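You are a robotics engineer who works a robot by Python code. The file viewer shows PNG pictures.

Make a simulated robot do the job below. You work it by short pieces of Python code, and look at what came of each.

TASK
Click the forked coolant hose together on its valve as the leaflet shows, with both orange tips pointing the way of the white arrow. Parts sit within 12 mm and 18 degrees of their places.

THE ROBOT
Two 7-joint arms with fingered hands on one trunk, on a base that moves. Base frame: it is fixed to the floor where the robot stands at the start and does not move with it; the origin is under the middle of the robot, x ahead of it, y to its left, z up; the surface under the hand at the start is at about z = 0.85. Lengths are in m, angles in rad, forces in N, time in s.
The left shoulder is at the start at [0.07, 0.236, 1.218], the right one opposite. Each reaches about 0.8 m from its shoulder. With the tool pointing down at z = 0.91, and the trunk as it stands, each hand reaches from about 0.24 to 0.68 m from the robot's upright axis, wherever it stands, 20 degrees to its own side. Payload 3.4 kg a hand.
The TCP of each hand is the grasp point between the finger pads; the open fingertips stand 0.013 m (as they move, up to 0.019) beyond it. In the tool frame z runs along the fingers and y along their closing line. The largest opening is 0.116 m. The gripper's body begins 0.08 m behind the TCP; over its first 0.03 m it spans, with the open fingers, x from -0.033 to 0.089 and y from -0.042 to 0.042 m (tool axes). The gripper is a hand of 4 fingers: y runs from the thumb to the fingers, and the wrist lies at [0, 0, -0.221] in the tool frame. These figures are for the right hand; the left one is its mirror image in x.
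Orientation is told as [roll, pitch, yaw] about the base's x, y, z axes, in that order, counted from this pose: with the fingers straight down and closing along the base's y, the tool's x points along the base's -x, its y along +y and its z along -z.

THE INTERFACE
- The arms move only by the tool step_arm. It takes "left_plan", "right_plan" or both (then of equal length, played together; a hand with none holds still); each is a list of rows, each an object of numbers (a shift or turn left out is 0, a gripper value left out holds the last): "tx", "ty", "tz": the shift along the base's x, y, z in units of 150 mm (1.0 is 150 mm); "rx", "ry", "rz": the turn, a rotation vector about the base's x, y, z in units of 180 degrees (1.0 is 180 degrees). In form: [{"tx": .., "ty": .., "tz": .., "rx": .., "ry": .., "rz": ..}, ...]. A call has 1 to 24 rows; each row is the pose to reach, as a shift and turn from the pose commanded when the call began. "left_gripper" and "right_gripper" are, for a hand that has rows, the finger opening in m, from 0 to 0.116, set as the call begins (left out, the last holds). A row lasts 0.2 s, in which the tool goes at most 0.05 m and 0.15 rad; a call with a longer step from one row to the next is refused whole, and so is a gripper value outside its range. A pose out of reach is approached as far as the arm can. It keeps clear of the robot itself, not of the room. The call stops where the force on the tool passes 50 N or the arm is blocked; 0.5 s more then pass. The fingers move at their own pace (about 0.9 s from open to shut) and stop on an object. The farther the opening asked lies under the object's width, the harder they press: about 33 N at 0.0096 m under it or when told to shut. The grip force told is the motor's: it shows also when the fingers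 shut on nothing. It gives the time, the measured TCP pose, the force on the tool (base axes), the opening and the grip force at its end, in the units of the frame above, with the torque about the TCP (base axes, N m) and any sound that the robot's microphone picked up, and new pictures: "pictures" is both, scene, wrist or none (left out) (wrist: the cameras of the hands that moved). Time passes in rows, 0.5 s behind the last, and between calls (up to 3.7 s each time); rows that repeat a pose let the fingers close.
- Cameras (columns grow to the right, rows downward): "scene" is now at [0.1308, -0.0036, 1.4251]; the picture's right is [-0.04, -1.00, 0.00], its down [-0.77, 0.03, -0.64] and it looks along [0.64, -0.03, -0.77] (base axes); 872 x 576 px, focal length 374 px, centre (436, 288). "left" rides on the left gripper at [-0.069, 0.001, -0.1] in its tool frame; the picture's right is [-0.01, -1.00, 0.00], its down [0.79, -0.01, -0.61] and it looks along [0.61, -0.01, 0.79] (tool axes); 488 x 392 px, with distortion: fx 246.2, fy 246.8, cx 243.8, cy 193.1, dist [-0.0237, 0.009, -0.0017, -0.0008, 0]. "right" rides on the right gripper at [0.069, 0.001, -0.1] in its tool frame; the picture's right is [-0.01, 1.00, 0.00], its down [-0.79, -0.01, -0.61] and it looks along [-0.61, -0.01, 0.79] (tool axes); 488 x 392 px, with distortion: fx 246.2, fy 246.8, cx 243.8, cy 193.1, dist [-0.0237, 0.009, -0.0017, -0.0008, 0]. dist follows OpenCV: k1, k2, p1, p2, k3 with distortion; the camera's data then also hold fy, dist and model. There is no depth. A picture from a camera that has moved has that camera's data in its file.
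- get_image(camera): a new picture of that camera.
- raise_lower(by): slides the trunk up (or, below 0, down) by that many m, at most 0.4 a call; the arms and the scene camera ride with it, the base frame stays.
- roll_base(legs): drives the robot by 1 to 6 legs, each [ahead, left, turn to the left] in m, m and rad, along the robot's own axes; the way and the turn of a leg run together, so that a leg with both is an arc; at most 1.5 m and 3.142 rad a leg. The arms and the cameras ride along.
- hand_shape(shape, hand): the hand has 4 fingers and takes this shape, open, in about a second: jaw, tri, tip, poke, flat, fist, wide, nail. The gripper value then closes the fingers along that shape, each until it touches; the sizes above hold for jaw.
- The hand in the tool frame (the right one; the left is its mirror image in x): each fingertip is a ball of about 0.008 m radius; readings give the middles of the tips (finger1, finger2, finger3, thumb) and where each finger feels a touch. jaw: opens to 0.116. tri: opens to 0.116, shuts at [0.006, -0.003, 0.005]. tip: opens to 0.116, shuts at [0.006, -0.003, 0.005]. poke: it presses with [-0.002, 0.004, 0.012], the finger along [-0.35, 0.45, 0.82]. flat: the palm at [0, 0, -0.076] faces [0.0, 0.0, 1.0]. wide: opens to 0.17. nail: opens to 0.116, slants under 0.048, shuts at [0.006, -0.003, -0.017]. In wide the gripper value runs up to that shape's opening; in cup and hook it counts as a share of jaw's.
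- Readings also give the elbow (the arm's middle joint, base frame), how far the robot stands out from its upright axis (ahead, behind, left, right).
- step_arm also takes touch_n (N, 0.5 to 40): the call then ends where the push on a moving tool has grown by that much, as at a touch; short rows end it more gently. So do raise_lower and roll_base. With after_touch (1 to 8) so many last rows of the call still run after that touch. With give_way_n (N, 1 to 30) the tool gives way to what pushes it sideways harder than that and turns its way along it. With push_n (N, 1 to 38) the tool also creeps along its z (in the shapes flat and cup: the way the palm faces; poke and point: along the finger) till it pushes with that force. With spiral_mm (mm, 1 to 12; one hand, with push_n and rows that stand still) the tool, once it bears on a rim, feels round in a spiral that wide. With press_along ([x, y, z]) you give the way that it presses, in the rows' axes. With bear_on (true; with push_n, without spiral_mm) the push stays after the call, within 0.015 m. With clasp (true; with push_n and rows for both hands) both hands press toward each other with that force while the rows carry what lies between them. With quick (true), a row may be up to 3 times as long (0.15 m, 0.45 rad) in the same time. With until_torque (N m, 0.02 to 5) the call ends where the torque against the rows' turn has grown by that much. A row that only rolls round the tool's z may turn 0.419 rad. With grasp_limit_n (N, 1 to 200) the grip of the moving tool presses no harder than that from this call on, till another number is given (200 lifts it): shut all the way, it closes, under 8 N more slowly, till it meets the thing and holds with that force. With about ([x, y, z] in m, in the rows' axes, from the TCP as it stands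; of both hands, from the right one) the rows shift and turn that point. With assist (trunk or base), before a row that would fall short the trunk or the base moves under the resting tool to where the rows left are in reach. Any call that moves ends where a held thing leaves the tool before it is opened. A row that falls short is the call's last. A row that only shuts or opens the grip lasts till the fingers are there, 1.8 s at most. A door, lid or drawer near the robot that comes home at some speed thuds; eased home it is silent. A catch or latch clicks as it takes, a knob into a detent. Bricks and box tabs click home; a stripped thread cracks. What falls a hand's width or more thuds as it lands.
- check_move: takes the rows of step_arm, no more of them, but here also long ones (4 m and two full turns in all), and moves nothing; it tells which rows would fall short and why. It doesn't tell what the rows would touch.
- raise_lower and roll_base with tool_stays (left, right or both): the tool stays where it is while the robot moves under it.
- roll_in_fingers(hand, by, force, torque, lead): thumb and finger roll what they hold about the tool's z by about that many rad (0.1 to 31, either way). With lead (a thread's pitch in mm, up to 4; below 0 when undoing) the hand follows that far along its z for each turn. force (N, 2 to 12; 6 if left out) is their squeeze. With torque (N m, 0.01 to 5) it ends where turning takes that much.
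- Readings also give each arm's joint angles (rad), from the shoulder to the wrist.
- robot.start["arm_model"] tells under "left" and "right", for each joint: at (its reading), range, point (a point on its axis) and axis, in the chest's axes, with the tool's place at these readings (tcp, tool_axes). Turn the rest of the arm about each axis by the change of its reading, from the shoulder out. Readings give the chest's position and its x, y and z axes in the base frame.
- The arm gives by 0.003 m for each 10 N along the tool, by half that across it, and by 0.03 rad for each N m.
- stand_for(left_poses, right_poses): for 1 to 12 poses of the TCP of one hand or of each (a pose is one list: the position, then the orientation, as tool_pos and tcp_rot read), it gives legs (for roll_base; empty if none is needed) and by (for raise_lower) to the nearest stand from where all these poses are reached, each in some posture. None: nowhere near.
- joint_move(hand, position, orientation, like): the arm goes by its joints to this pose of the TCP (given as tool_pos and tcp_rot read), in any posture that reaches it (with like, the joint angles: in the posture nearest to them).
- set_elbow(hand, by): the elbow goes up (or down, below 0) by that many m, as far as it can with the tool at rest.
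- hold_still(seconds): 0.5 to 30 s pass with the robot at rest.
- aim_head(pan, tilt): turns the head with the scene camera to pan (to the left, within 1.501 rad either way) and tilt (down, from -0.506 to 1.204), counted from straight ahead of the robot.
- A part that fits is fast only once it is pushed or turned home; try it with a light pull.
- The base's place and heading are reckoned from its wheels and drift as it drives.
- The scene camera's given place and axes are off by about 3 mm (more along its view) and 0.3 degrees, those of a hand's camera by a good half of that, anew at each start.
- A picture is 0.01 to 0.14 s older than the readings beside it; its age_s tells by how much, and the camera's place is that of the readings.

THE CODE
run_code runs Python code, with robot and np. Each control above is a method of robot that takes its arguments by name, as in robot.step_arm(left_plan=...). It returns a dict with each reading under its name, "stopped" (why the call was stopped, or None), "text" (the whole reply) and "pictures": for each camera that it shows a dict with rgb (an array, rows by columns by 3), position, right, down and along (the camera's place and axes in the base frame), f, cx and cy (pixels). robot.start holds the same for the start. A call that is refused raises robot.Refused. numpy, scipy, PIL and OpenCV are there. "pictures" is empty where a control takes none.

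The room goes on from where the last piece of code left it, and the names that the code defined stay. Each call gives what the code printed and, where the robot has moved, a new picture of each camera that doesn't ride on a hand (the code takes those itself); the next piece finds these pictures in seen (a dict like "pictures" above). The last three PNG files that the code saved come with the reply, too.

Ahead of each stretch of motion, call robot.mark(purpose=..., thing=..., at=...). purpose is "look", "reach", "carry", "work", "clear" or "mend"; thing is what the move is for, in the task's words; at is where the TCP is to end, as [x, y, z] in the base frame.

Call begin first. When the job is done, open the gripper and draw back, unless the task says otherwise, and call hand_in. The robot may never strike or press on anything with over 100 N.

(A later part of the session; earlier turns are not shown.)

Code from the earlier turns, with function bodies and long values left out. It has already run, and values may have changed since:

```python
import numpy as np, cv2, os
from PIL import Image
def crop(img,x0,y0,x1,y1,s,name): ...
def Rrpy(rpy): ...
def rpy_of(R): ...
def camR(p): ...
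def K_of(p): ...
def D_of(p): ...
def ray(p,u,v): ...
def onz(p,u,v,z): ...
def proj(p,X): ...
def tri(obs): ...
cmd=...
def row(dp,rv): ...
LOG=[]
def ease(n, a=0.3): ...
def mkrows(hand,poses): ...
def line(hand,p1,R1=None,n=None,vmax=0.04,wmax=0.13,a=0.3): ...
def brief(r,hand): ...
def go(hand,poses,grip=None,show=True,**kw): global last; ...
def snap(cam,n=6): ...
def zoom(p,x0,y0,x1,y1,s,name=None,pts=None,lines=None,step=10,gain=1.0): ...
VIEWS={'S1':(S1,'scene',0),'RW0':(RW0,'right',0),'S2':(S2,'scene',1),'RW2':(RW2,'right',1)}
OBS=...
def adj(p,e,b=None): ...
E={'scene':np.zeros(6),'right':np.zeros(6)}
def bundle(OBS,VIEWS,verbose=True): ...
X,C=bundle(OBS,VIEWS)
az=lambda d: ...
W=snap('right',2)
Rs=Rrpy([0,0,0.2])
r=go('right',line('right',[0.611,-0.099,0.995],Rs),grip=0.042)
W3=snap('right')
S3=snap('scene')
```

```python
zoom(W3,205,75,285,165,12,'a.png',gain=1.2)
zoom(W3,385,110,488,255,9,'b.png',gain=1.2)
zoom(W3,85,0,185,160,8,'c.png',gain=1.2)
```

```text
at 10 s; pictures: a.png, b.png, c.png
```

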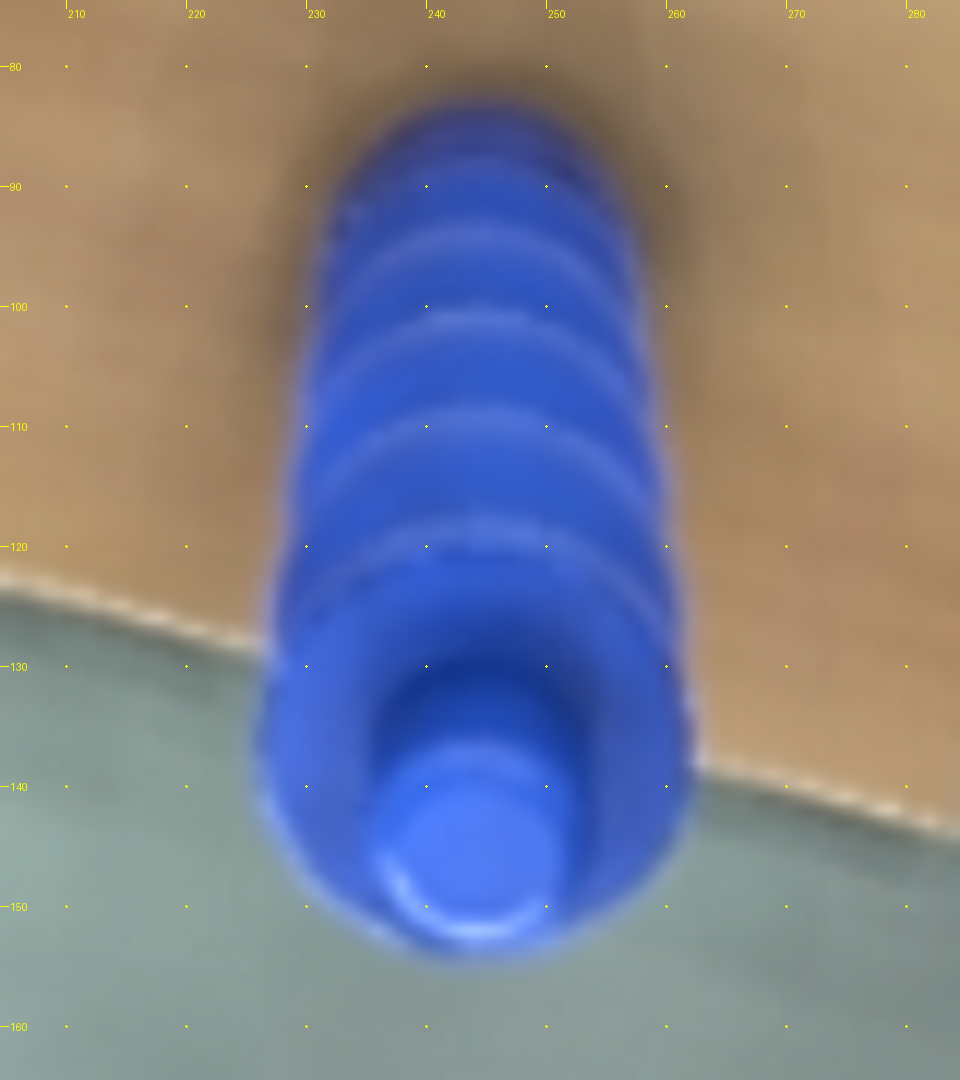

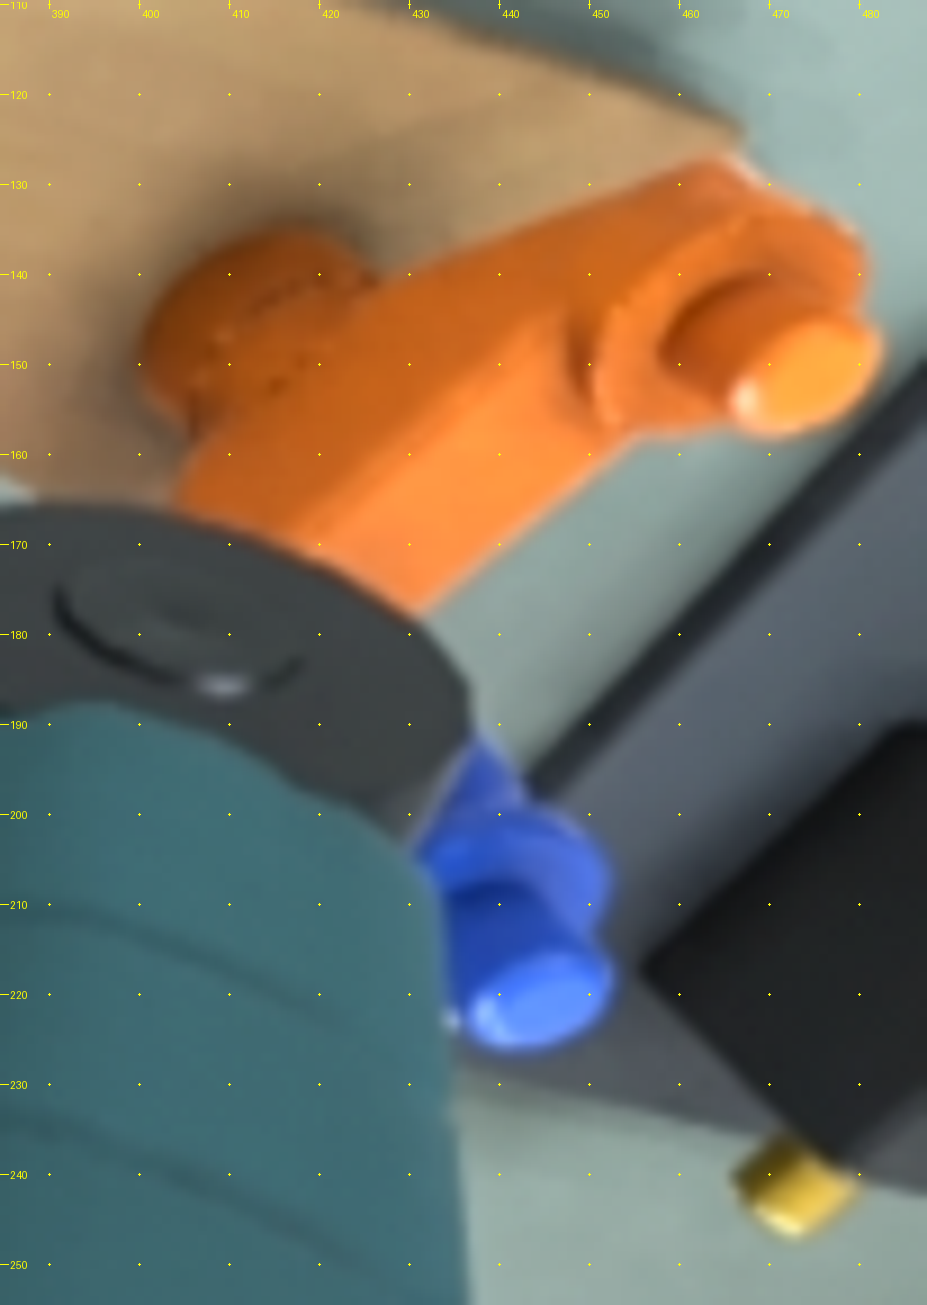

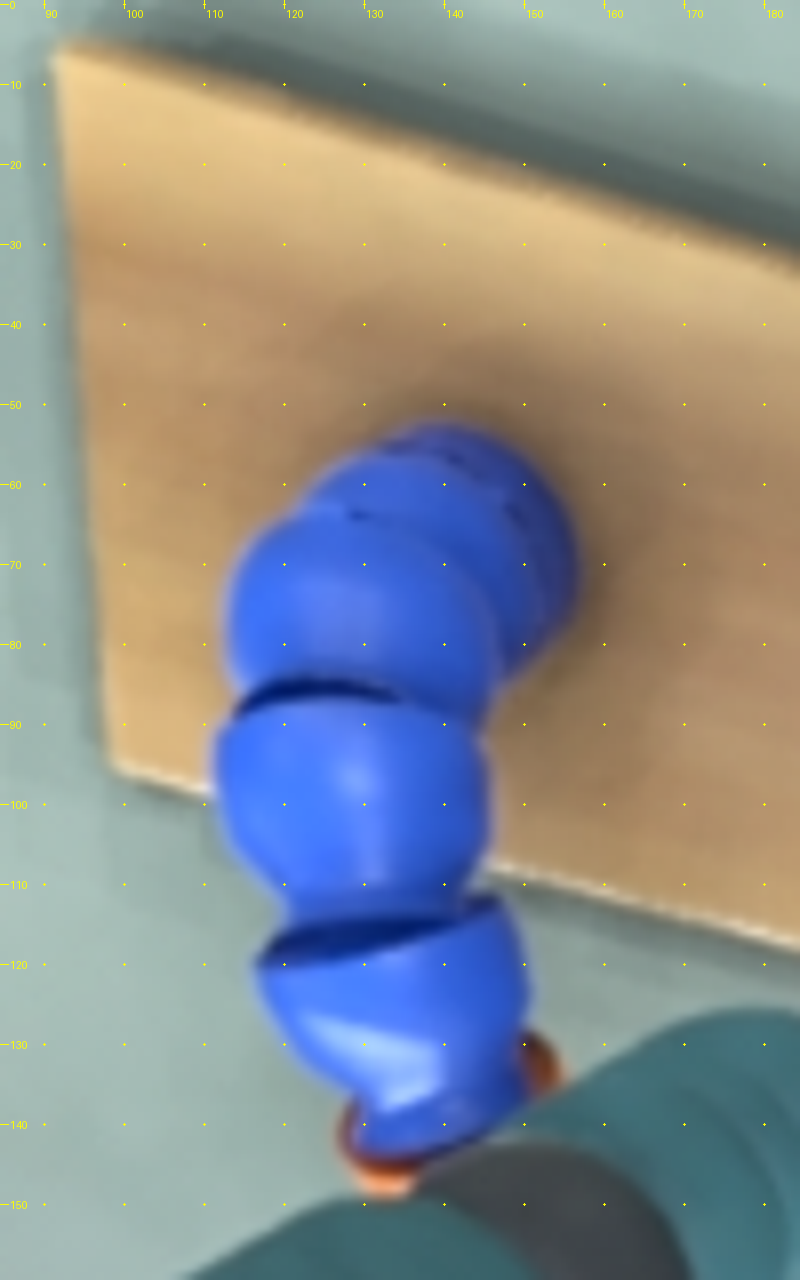

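```python
VIEWS['W3']=(W3,'right',1)
OBS['str']['W3']=(244.0,146.2); OBS['Ylo']['W3']=(474.3,151.6); OBS['Yhi']['W3']=(444.6,221.0)
OBS['rFR']['W3']=(91.2,5.2); OBS['rBR']['W3']=(98.0,95.8); OBS['rFL']['W3']=(467.5,124)
X,C=bundle(OBS,VIEWS)
def circ(c,r,n=48,ax=None):
    t=np.linspace(0,2*np.pi,n+1)
    if ax is None: u,v=np.eye(3)[0],np.eye(3)[1]
    else:
        ax=np.array(ax)/np.linalg.norm(ax); u=np.cross(ax,[0,1,0.01]);u/=np.linalg.norm(u);v=np.cross(ax,u)
    return np.array(c)+r*(np.outer(np.cos(t),u)+np.outer(np.sin(t),v))
zr=np.mean([X[k][2] for k in ('rFR','rBR','rFL','rBL')]);print('rack z',zr)
s=X['str']
L=[proj(C['W3'],circ(s,0.0045)),proj(C['W3'],circ(s-[0,0,0.012],0.0055)),proj(C['W3'],circ(s-[0,0,0.012],0.0115)),proj(C['W3'],circ([s[0],s[1],zr],0.0115))]
zoom(W3,205,75,285,165,12,'a.png',gain=1.2,lines=L)
```

```text
scene [ 0.0005 -0.0016 -0.0024  0.0029 -0.0014 -0.0017] 
right [ 0.0001 -0.0002  0.001  -0.0004 -0.0013  0.0001] 
base [0.0034 0.0036 0.0011] cost 16.94868501634599
valve [0.6842 0.2283 0.9424] sd [0.0019 0.002  0.0022] maxres 0.24
Yhi [0.646  0.0703 0.9528] sd [0.0017 0.0017 0.0019] maxres 0.48
Ylo [0.5987 0.0871 0.9174] sd [0.0017 0.0017 0.0019] maxres 0.32
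str [ 0.6074 -0.1005  0.9618] sd [0.0016 0.0016 0.0019] maxres 0.34
tipA [ 0.6783 -0.0335  0.9116] sd [0.0017 0.0017 0.0022] maxres 0.44
tipB [ 0.6632 -0.1669  0.911 ] sd [0.0017 0.0017 0.0022] maxres 0.23
rFR [ 0.5632 -0.2263  0.864 ] sd [0.0017 0.0017 0.0023] maxres 0.31
rBR [ 0.6313 -0.2317  0.8648] sd [0.0018 0.0018 0.0024] maxres 0.41
rFL [0.5915 0.1203 0.8624] sd [0.0017 0.0018 0.0021] maxres 0.46
rBL [0.66   0.1151 0.8634] sd [0.0019 0.0018 0.0024] maxres 0.23
sFL [0.6091 0.2837 0.8619] sd [0.002  0.0021 0.0025] maxres 0.09
sFR [0.601  0.1848 0.8619] sd [0.0018 0.0019 0.0023] maxres 0.26
sBL [0.7284 0.2748 0.8617] sd [0.0022 0.0022 0.0027] maxres 0.71
sBR [0.7204 0.1752 0.8614] sd [0.002  0.002  0.0024] maxres 0.13
arrL [0.6279 0.2546 0.8584] sd [0.002  0.0021 0.0025] maxres 0.33
arrR [0.6243 0.2126 0.86  ] sd [0.0019 0.002  0.0024] maxres 0.36
arrT [0.6001 0.2353 0.858 ] sd [0.0019 0.002  0.0024] maxres 0.35
rack z 0.8636696891518805
at 10 s; pictures: a.png
```

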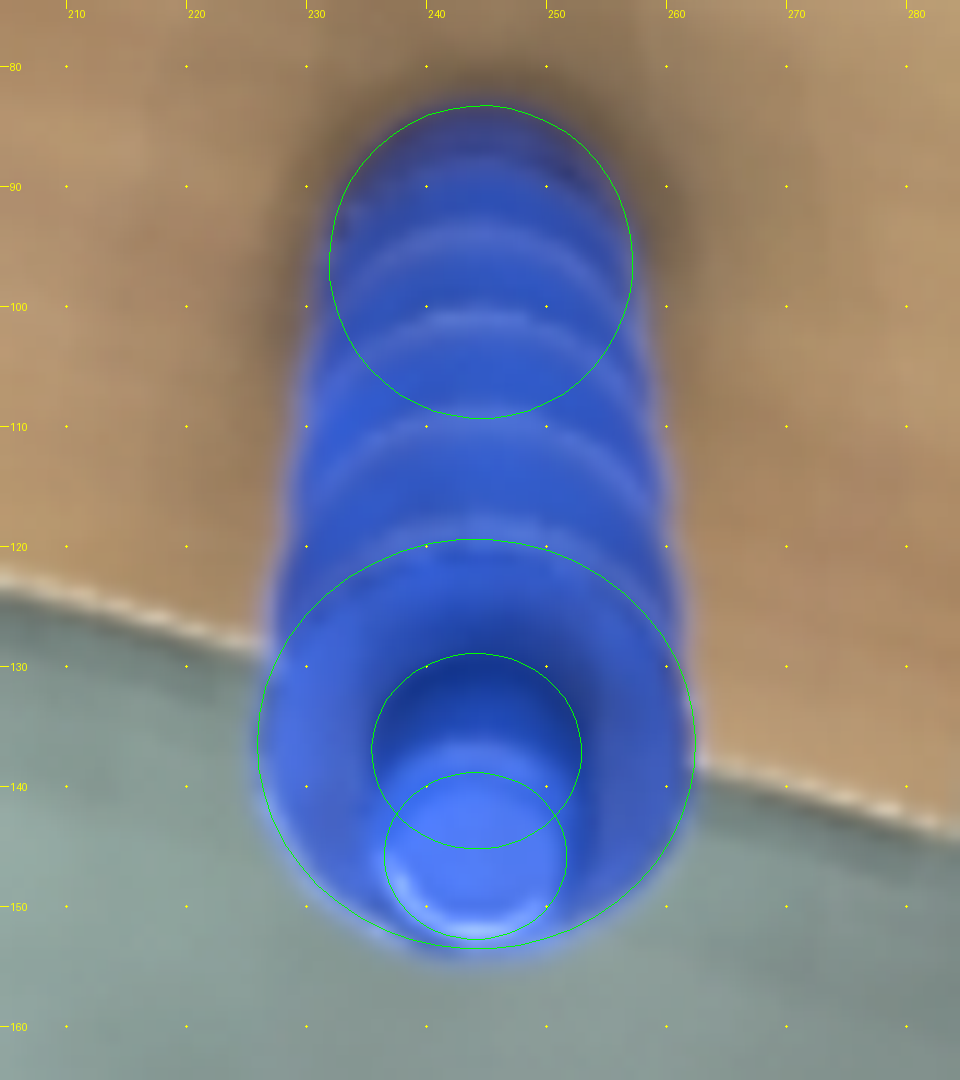

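```python
r=go('right',line('right',[0.6095,-0.1003,0.972],Rs,n=4),grip=0.028)
W4=snap('right',3)
zoom(W4,100,60,400,300,4,'a.png',step=20)
```

```text
t: 11.0
right_tool_pos: [0.6076, -0.1006, 0.9724]
right_tcp_rot: [-0.004, 0.001, 0.197]
right_contact_force: [-0.7, -0.6, -0.7]
right_moment: [0.03, 0.0, -0.02]
right_width: 0.0284
right_finger_force: 0.0
right_shape: tri
right_fingertips: [[0.018, 0.0214, 0.0044], [-0.0193, 0.0207, 0.0031], [-0.0194, -0.0212, 0.004], [0.0194, -0.0218, 0.0046]]
right_joint angles: [1.641, 1.134, -1.731, 1.878, -1.576, 1.47, 2.119]
right_elbow: [0.3642, -0.2872, 1.2242]
right joints allow a turn about the tool's z of: [0.873, -5.061]
at 11 s; pictures: scene, a.png
```

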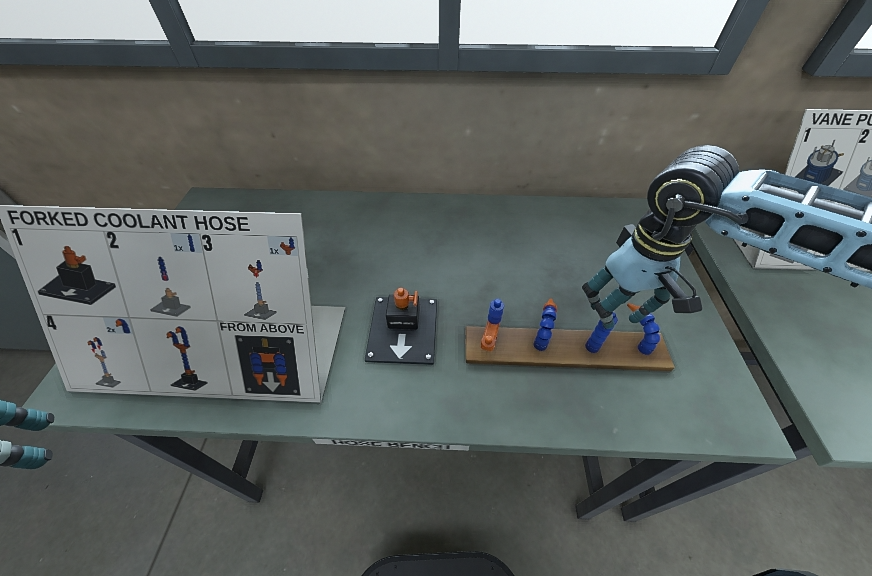

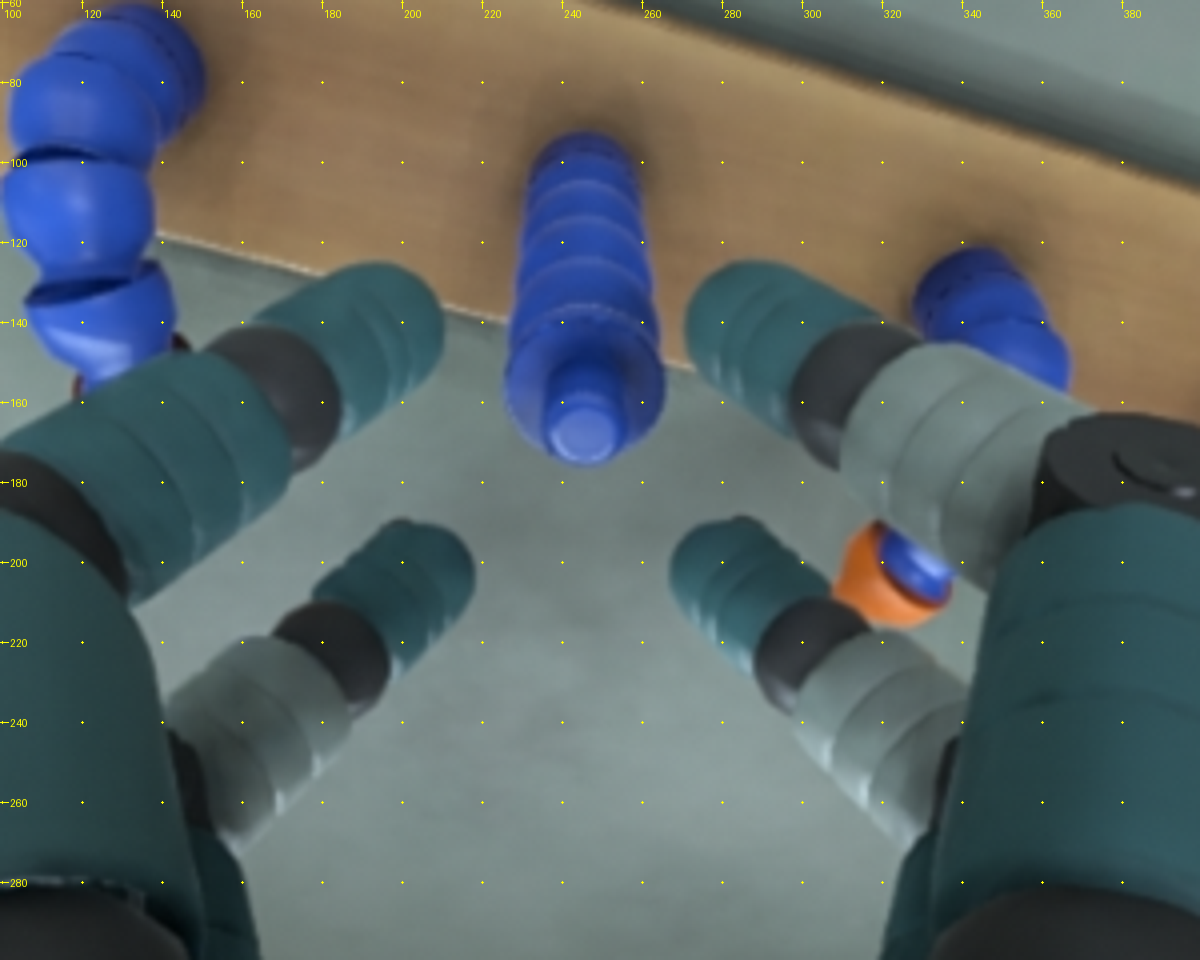

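```python
VIEWS['W4']=(W4,'right',1)
zoom(W4,210,85,280,185,12,'a.png',gain=1.3)
def hit_axis(p,u,v,c,r):
    # where the ray meets a vertical cylinder radius r around c
    d=ray(p,u,v);o=np.array(p['position']); oo=(o-c)[:2];dd=d[:2]
    a=dd@dd;b=2*oo@dd;cc=oo@oo-r*r; t=(-b-np.sqrt(b*b-4*a*cc))/(2*a); return o+t*d
for v in (83.3,88,93.7,101,109,118,120.3): print(v,hit_axis(C['W3'],244.3,v,X['str'],0.0115)[2]-zr)
def rectify(p,c,dirx,w,h0,h1,s=8000):
    # picture of the vertical plane through c along dirx
    xs=np.arange(-w,w,1/s); zs=np.arange(h1,h0,-1/s)
    G=np.array(c)[None,None,:]*[1,1,0]+xs[None,:,None]*np.array(dirx)[None,None,:]+zs[:,None,None]*np.array([0,0,1.])
    uv=proj(p,G.reshape(-1,3)).reshape(len(zs),len(xs),2).astype(np.float32)
    return cv2.remap(p['rgb'],uv[...,0],uv[...,1],cv2.INTER_CUBIC)
ims=[]
for v in ('S1','S2'):
    d=X['str']-C[v]['position']; d[2]=0; d/=np.linalg.norm(d)
    ims.append(rectify(C[v],X['str'],[d[1],-d[0],0],0.03,zr-0.015,zr+0.11))
im=np.clip(np.hstack(ims)*1.5,0,255).astype(np.uint8).copy()
for k in range(0,11): cv2.putText(im,'-%d'%(k*10),(0,int((0.11-k*.01)*8000)+4),0,0.5,(255,255,0))
Image.fromarray(im).save('b.png')
```

```text
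83.3 -2.486131886203502e-05
88 0.015471498129256633
93.7 0.03204011703593168
101 0.05036129148917623
109 0.0674631505597394
118 0.08378968761778427
120.3 0.08755075343957519
at 11 s; pictures: a.png, b.png
```

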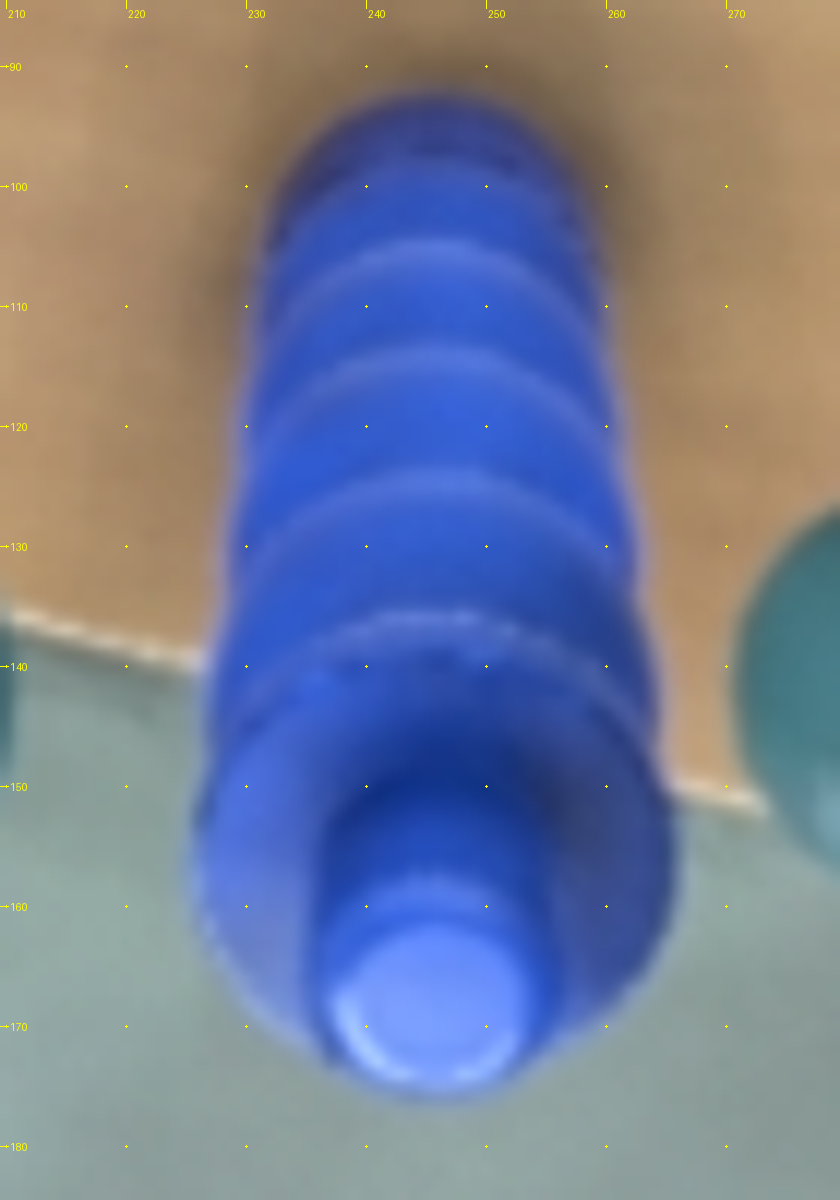

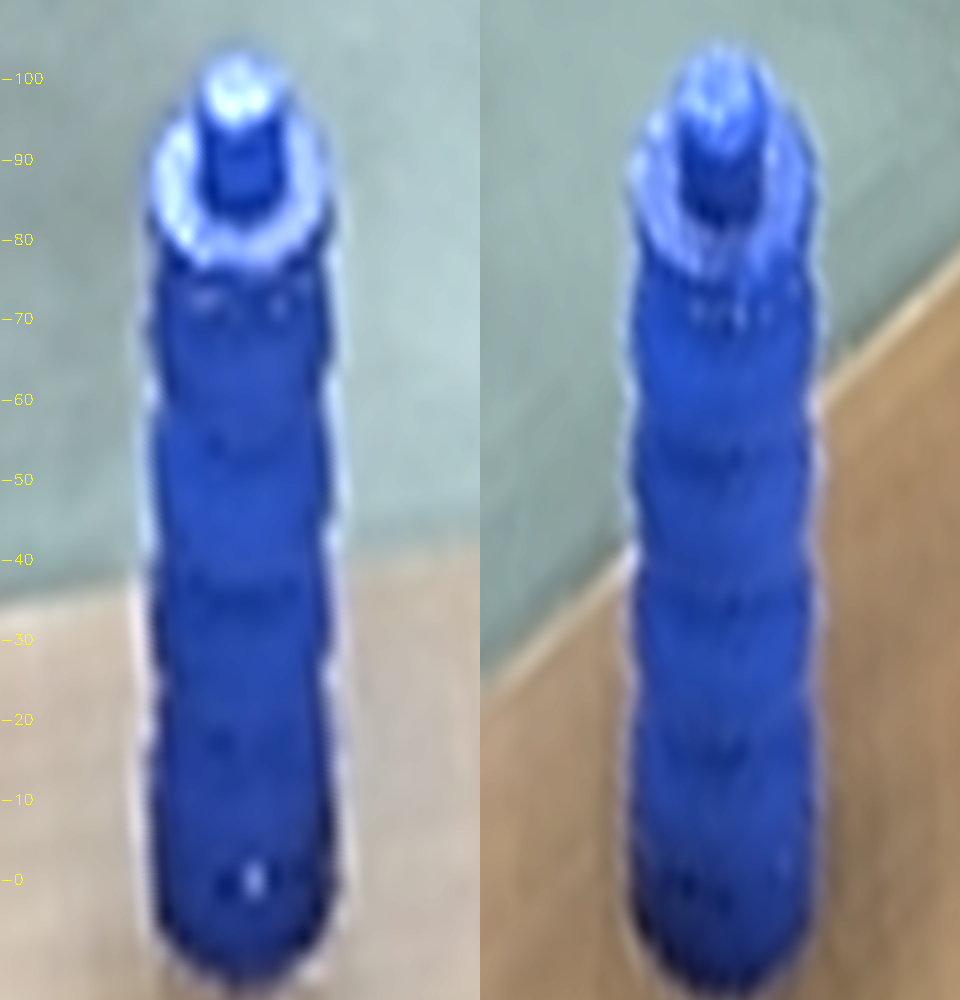

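```python
r4=r; S4=snap('scene')
OBS['str']['W4']=(245.7,168.4)
X,C=bundle(OBS,VIEWS,False); print(X['str'])
def pose(r,h='right'): return np.array(r[h+'_tool_pos']),Rrpy(r[h+'_tcp_rot'])
def sph(p,c,rad):
    return proj(p,circ(c,rad,ax=np.array(c)-p['position']))
p4,R4=pose(r4)
tips=[p4+R4@np.array(t) for t in r4['right_fingertips']]
S4a=adj(S4,E['scene']); W4a=adj(W4,E['right'])
zoom(W4,0,100,488,360,3,'a.png',step=20,lines=[sph(W4a,t,0.008) for t in tips])
zoom(S4,570,250,700,345,11,'b.png',gain=1.5,lines=[sph(S4a,t,0.008) for t in tips])
print('hose top in tool',R4.T@(X['str']-p4))
```

```text
[ 0.6071 -0.1     0.962 ]
hose top in tool [0.0004 0.0007 0.0104]
at 11 s; pictures: a.png, b.png
```

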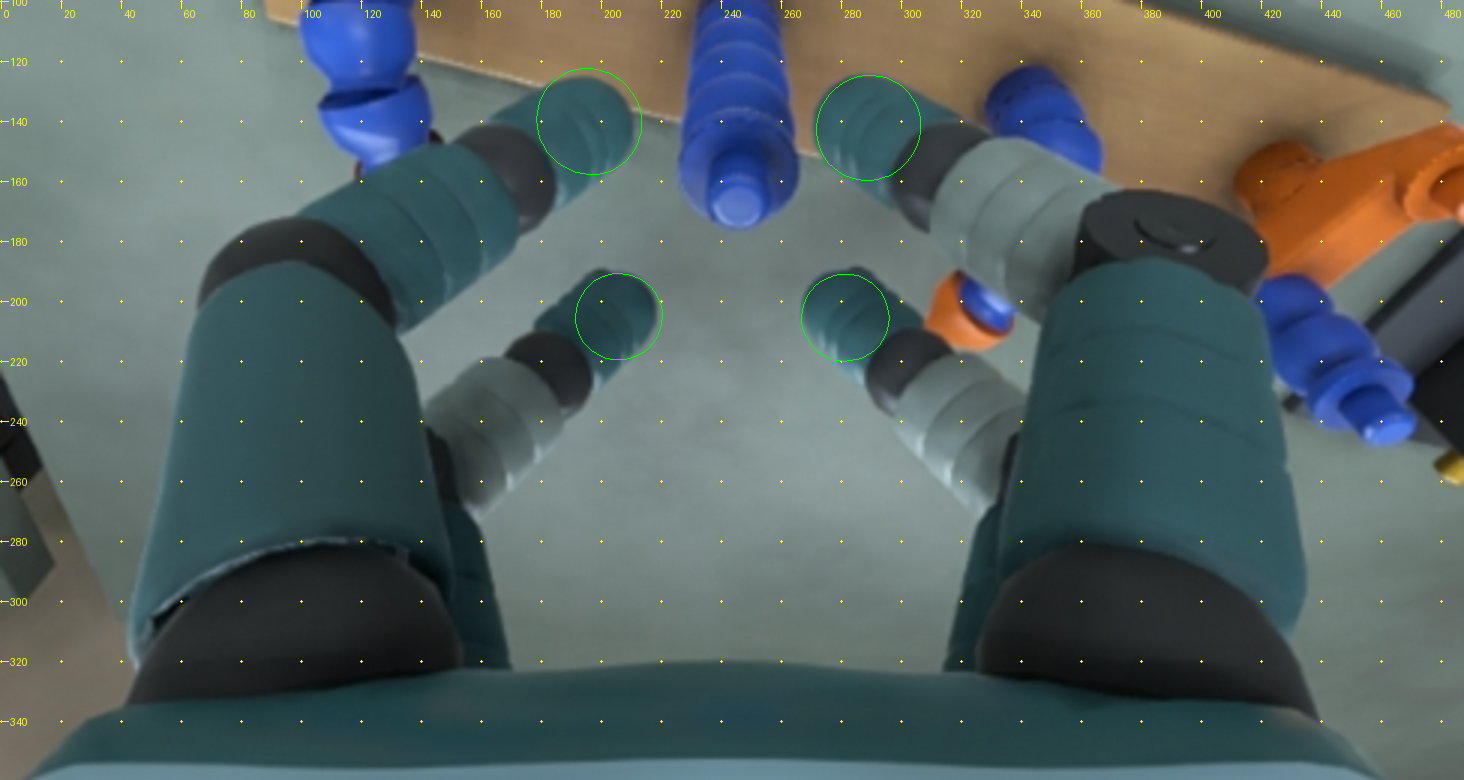

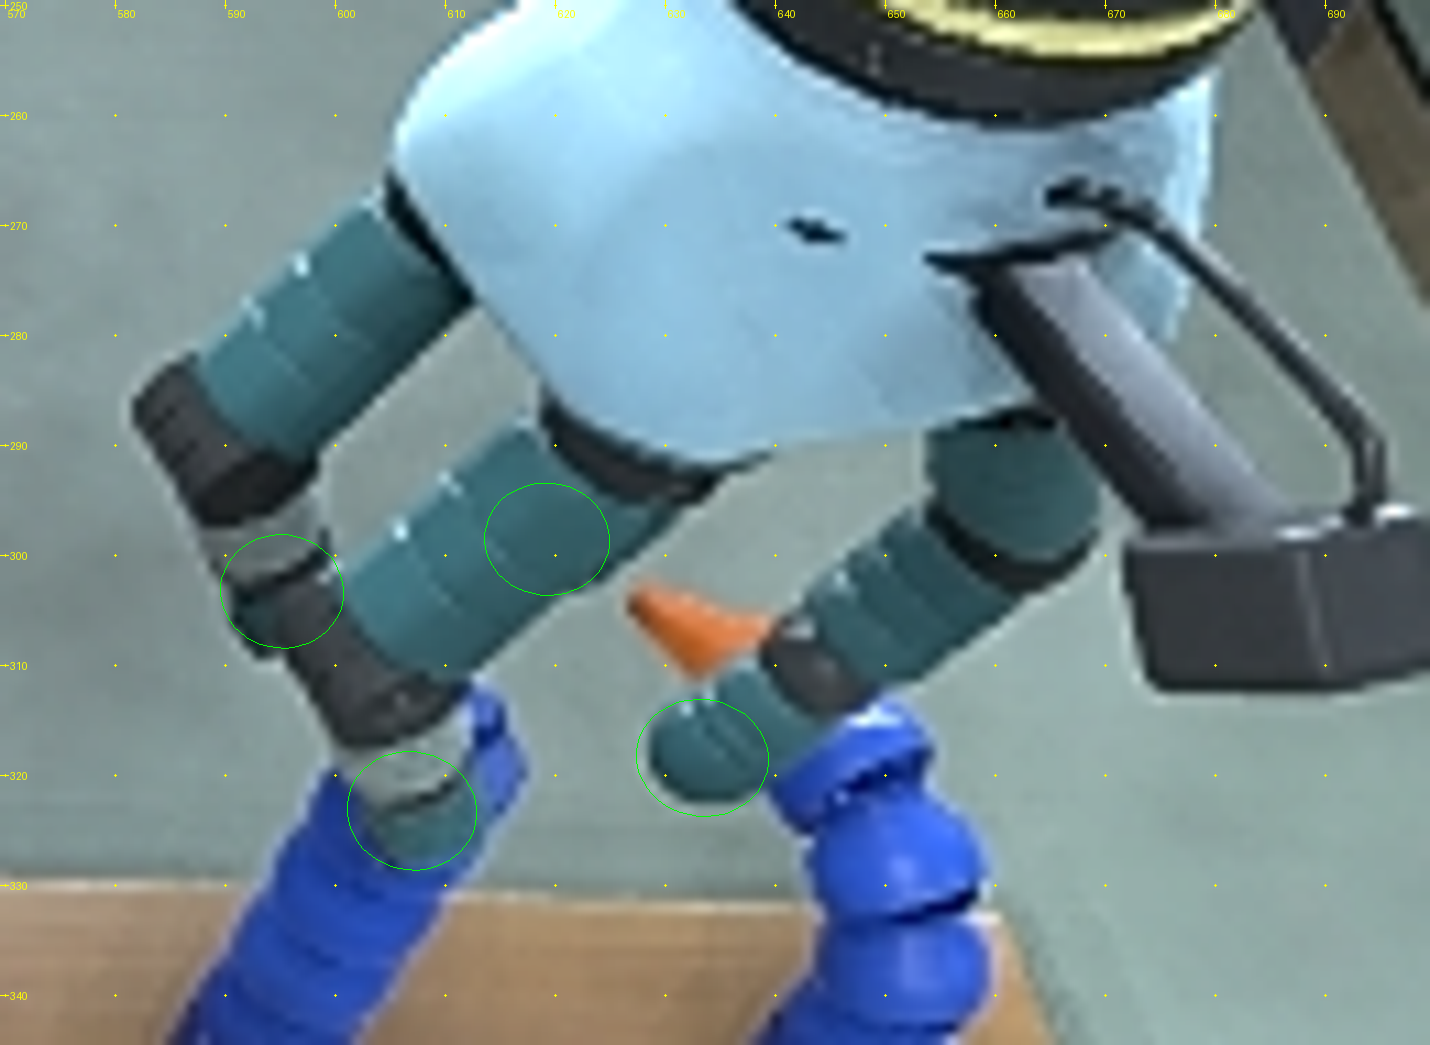

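```python
k,e=tri([(W4a,391,176),(S4a,606,313.3)]); print('knuckle hub',R4.T@(k-p4),e)
def on_toolx(p,u,v,x,pp,RR):
    d=RR.T@ray(p,u,v);o=RR.T@(p['position']-pp); return o+d*(x-o[0])/d[0]
print('dist joint',on_toolx(W4a,320,165,0.019,p4,R4),'base joint',on_toolx(W4a,380,335,0.019,p4,R4))
print('thumb: knuckle',on_toolx(W4a,100,203,0.019,p4,R4),'dist',on_toolx(W4a,163,163,0.019,p4,R4))
# nozzle centre line from the pictures: rectify onto their planes
def base_fit(p,u,v): return onz(p,u,v,zr)
Ab=onz(C['S2'],541.2,344.3,zr); Bb=onz(C['S2'],646,348.2,zr)
print(Ab,Bb,onz(C['W3'],141,68.5,zr),onz(C['W3'],335.5,123,zr),onz(C['RW0'],263.7,104,zr),onz(C['RW0'],359,112,zr))
print(az(X['tipA']-Ab),az(X['tipB']-Bb),np.linalg.norm((X['tipA']-Ab)[:2]),np.linalg.norm((X['tipB']-Bb)[:2]))
def onplane(p,u,v,c,n):
    d=ray(p,u,v);o=p['position']; return o+d*((c-o)@n)/(d@n)
for nm,b,t,obs in (('B',Bb,X['tipB'],[('S2',652.3,338.5),('S2',652,328.5),('S2',647.5,319),('S2',641,312)]),('A',Ab,X['tipA'],[('RW0',364,117),('RW0',364.5,126.5),('RW0',359.5,137),('RW0',354.5,144)])):
    d=(t-b)*[1,1,0];d/=np.linalg.norm(d);n=np.array([-d[1],d[0],0])
    for v,uu,vv in obs:
        q=onplane(C[v],uu,vv,b,n)-b; print(nm,round(q@d,4),round(q[2],4))
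```

```text
knuckle hub [ 0.0274  0.0449 -0.0398] [array([-0.2708,  2.4028]), array([0.1539, 0.5326])]
dist joint [ 0.019   0.0303 -0.0178] base joint [ 0.019   0.0267 -0.0806]
thumb: knuckle [ 0.019  -0.0462 -0.0402] dist [ 0.019  -0.0322 -0.0152]
[ 0.6162 -0.0124  0.8637] [ 0.6014 -0.1928  0.8637] [ 0.6005 -0.1916  0.8637] [ 0.6147 -0.0087  0.8637] [ 0.6005 -0.1891  0.8637] [ 0.6163 -0.0079  0.8637]
-18.505043574819815 23.14757691445221 0.06516566414804074 0.06685324885136822
B 0.0022 0.0283
B 0.0125 0.0447
B 0.0272 0.0531
B 0.0424 0.0541
A -0.0023 0.0324
A 0.0084 0.0507
A 0.0267 0.0555
A 0.0417 0.0542
at 11 s; pictures: none, as the robot has not moved
```

```python
def go(hand,poses,grip=None,show=True,**kw):
    global last
    args={hand+'_plan':mkrows(hand,poses)}
    if grip is not None: args[hand+'_gripper']=grip
    r=robot.step_arm(**args,**kw); last=r; LOG.append(r)
    cmd[hand]=pose(r,hand)
    if show: print('\n'.join(l for l in r['text'].split('\n') if not l.startswith('left' if hand=='right' else 'right') and not l.startswith(('chest','stands','head','robot x','trunk'))))
    return r
def hold(hand,n): return [cmd[hand]]*n
cmd['right']=pose(r4)
tgt=np.r_[X['str'][:2],zr+0.042]-Rs@np.array([0.0188,0,0.0045]); print(tgt)
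robot.mark(purpose='reach',thing='straight hose piece',at=tgt.tolist())
p0=cmd['right'][0]; n=7
s=ease(n,0.4); sx=np.minimum(1,np.r_[ease(4,0.4),np.ones(n-4)])
poses=[(np.r_[p0[:2]+a*(tgt-p0)[:2],p0[2]+b*(tgt-p0)[2]],Rs) for a,b in zip(sx,s)]
r5=go('right',poses,grip=0.036)
W5=snap('right',3); W5a=adj(W5,E['right']); p5,R5=pose(r5)
print('hose in tool',R5.T@(np.r_[X['str'][:2],zr+0.042]-p5))
s_=X['str']
zoom(W5,140,60,350,300,5,'a.png',step=20,lines=[proj(W5a,circ(s_,0.0042)),proj(W5a,circ(s_-[0,0,0.011],0.0115)),proj(W5a,circ([s_[0],s_[1],zr],0.0115))])
```

```text
[ 0.6255 -0.0963  0.9102]
t: 12.8
right_tool_pos: [0.6268, -0.0961, 0.9099]
right_tcp_rot: [0.003, 0.0, 0.207]
right_contact_force: [0.6, -0.1, 0.5]
right_moment: [0.0, -0.01, 0.0]
right_width: 0.0365
right_finger_force: 0.0
right_shape: tri
right_fingertips: [[0.0197, 0.0259, 0.005], [-0.0199, 0.0264, 0.0052], [-0.0196, -0.0264, 0.005], [0.0186, -0.0261, 0.0049]]
right_joint angles: [1.515, 1.042, -1.768, 1.749, -1.641, 1.33, 2.086]
right_elbow: [0.3835, -0.2712, 1.2055]
right joints allow a turn about the tool's z of: [0.873, -5.061]
hose in tool [0.0201 0.0002 0.0042]
at 13 s; pictures: scene, a.png
```

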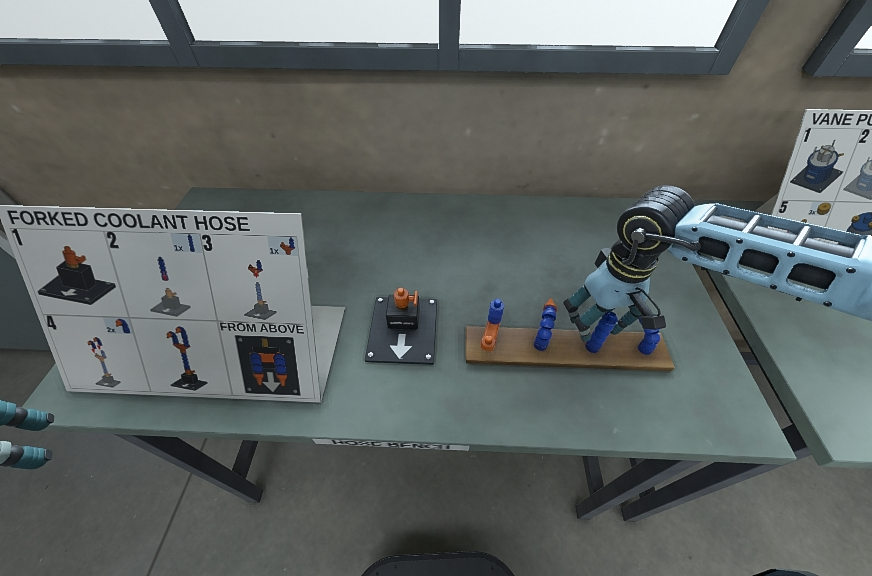

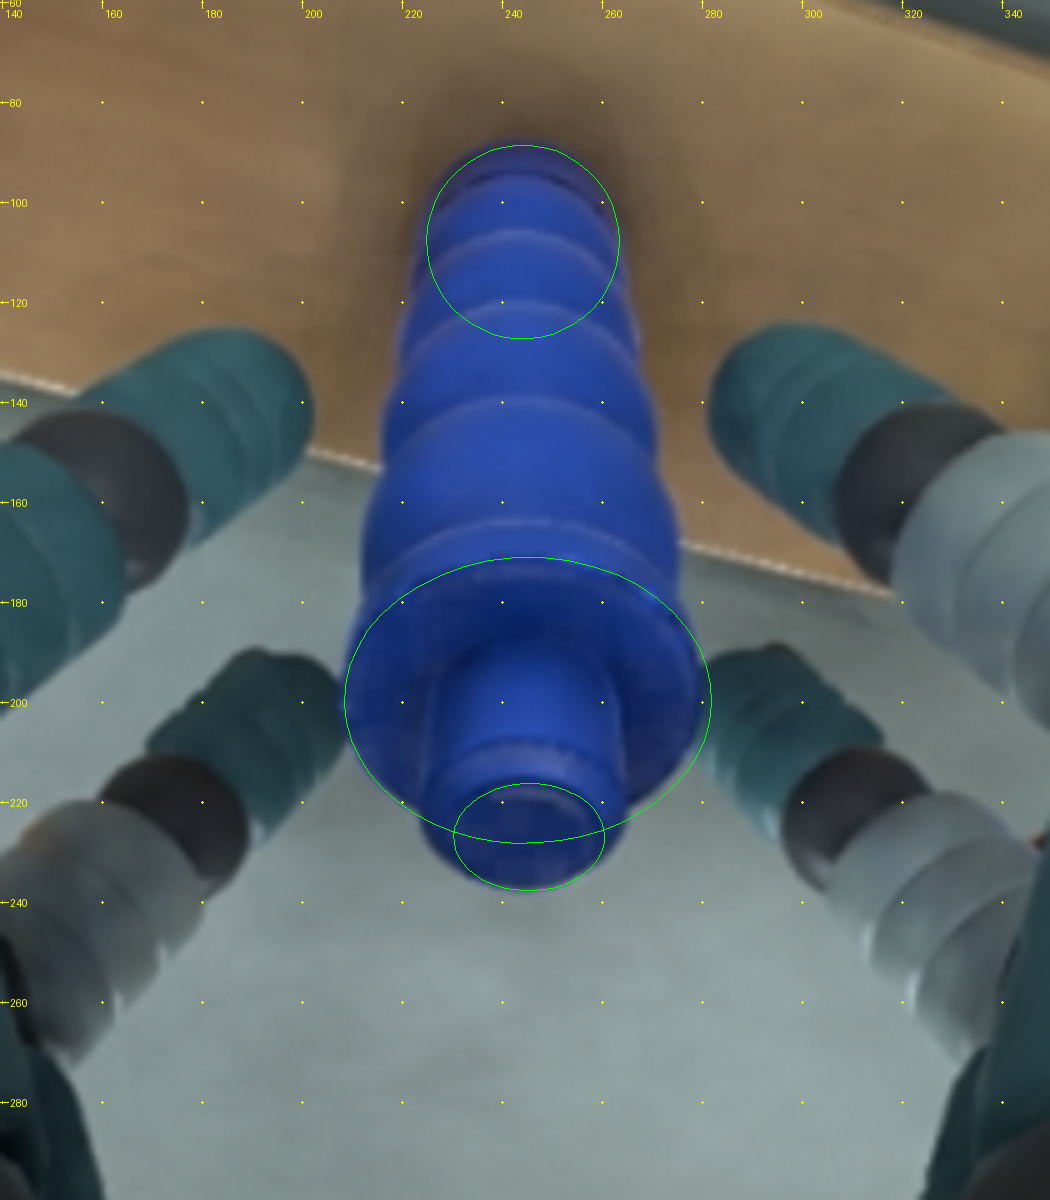

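```python
t=(p5+R5@np.array([0.0011,0,0]),R5)
r6=go('right',[t]*4,grip=0.0)
W6=snap('right',3); W6a=adj(W6,E['right']); p6,R6=pose(r6)
zoom(W6,140,60,350,300,5,'a.png',step=20,lines=[proj(W6a,circ(s_,0.0042)),proj(W6a,circ(s_-[0,0,0.011],0.0115)),proj(W6a,circ([s_[0],s_[1],zr],0.0115))])
```

```text
t: 14.1
right_tool_pos: [0.6261, -0.0975, 0.9105]
right_tcp_rot: [0.003, -0.002, 0.207]
right_contact_force: [-0.2, 1.4, 0.8]
right_mean force: [-0.02, -0.39, 0.37]
right_moment: [-0.02, -0.01, 0.01]
right_width: 0.0143
right_finger_force: 0.0
right_shape: tri
right_fingertips: [[0.0187, 0.0207, 0.005], [-0.0191, 0.0087, 0.005], [-0.0183, -0.0087, 0.0044], [0.0194, -0.018, 0.0054]]
right_touch: [[0.0187, 0.0138, 0.0047], -, -, -]
right_joint angles: [1.515, 1.049, -1.768, 1.756, -1.642, 1.33, 2.087]
right_elbow: [0.3824, -0.2727, 1.2068]
right joints allow a turn about the tool's z of: [0.873, -5.061]
at 14 s; pictures: scene, a.png
```

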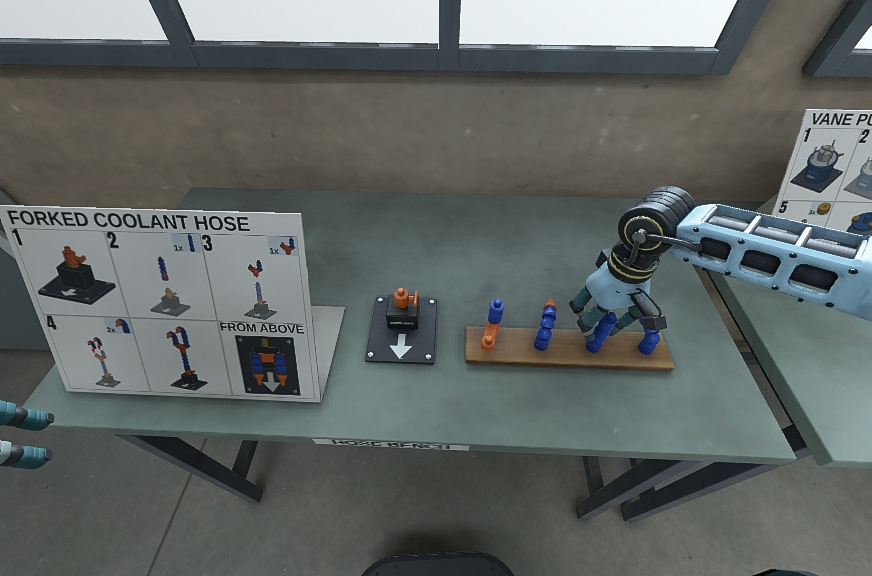

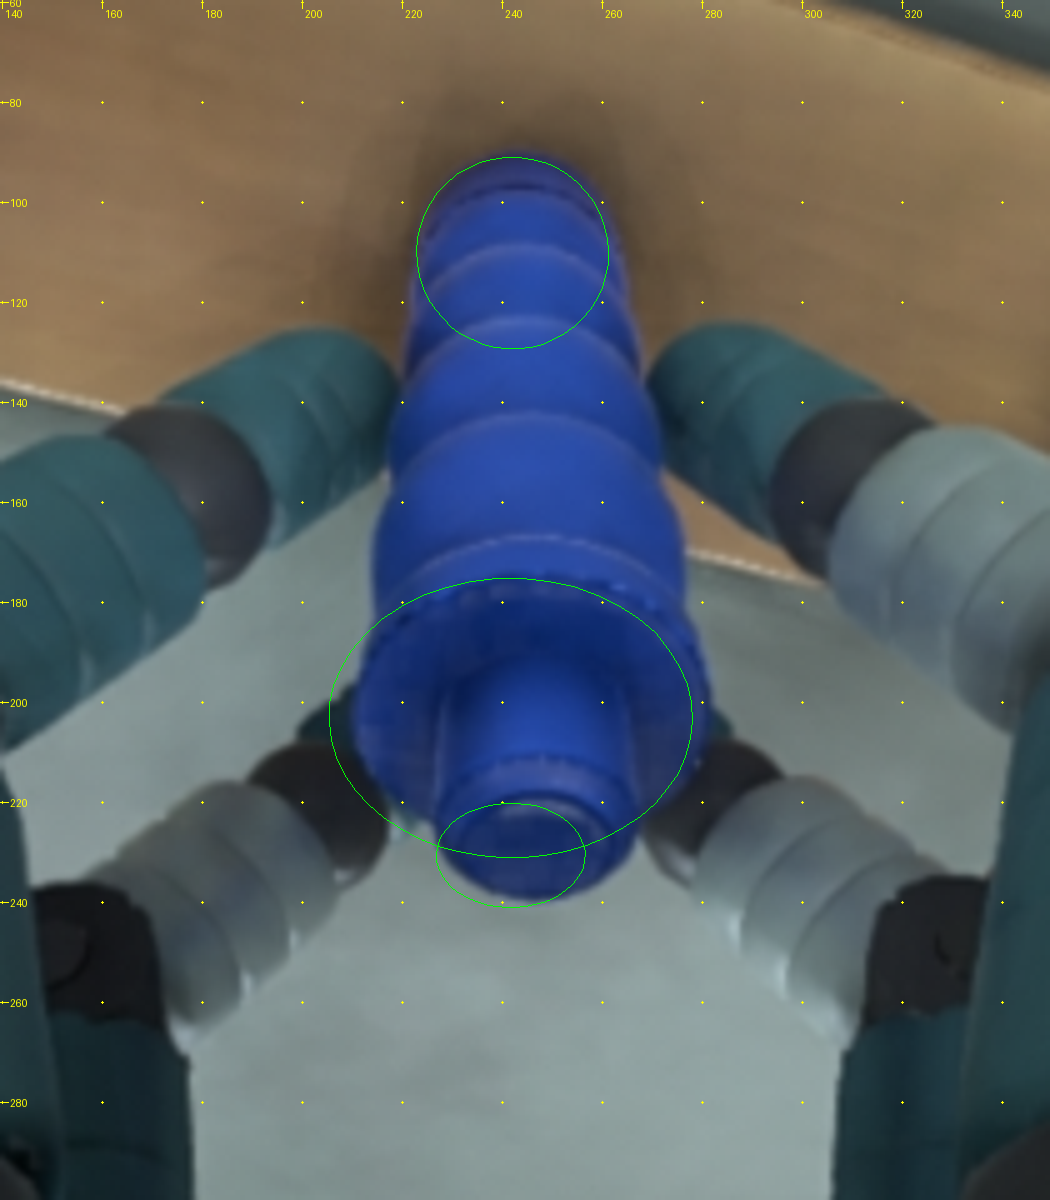

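```python
def show(r,hand='right'):
    print('\n'.join(l for l in r['text'].split('\n') if not l.startswith('left' if hand=='right' else 'right') and not l.startswith(('chest','stands','head','robot x','trunk'))))
r7=robot.hold_still(seconds=0.5); show(r7)
W7=snap('right',3); W7a=adj(W7,E['right']); p7,R7=pose(r7)
zoom(W7,140,60,350,300,5,'a.png',step=20,lines=[proj(W7a,circ(s_,0.0042)),proj(W7a,circ(s_-[0,0,0.011],0.0115)),proj(W7a,circ([s_[0],s_[1],zr],0.0115))])
```

```text
t: 14.6
right_tool_pos: [0.6261, -0.0974, 0.9104]
right_tcp_rot: [0.003, -0.002, 0.207]
right_contact_force: [-0.3, 0.4, 0.2]
right_mean force: [0.24, -0.25, -0.01]
right_moment: [-0.01, 0.03, -0.02]
right_width: 0.0135
right_finger_force: 32.6
right_shape: tri
right_fingertips: [[0.0199, 0.0171, 0.0039], [-0.0189, 0.0053, 0.003], [-0.0194, -0.0051, 0.0028], [0.0193, -0.0154, 0.003]]
right_touch: [[0.0197, 0.0125, 0.0043], -, -, [0.0175, -0.0095, 0.003]]
right_joint angles: [1.515, 1.049, -1.768, 1.756, -1.642, 1.33, 2.087]
right_elbow: [0.3824, -0.2727, 1.2068]
at 15 s; pictures: scene, a.png
```

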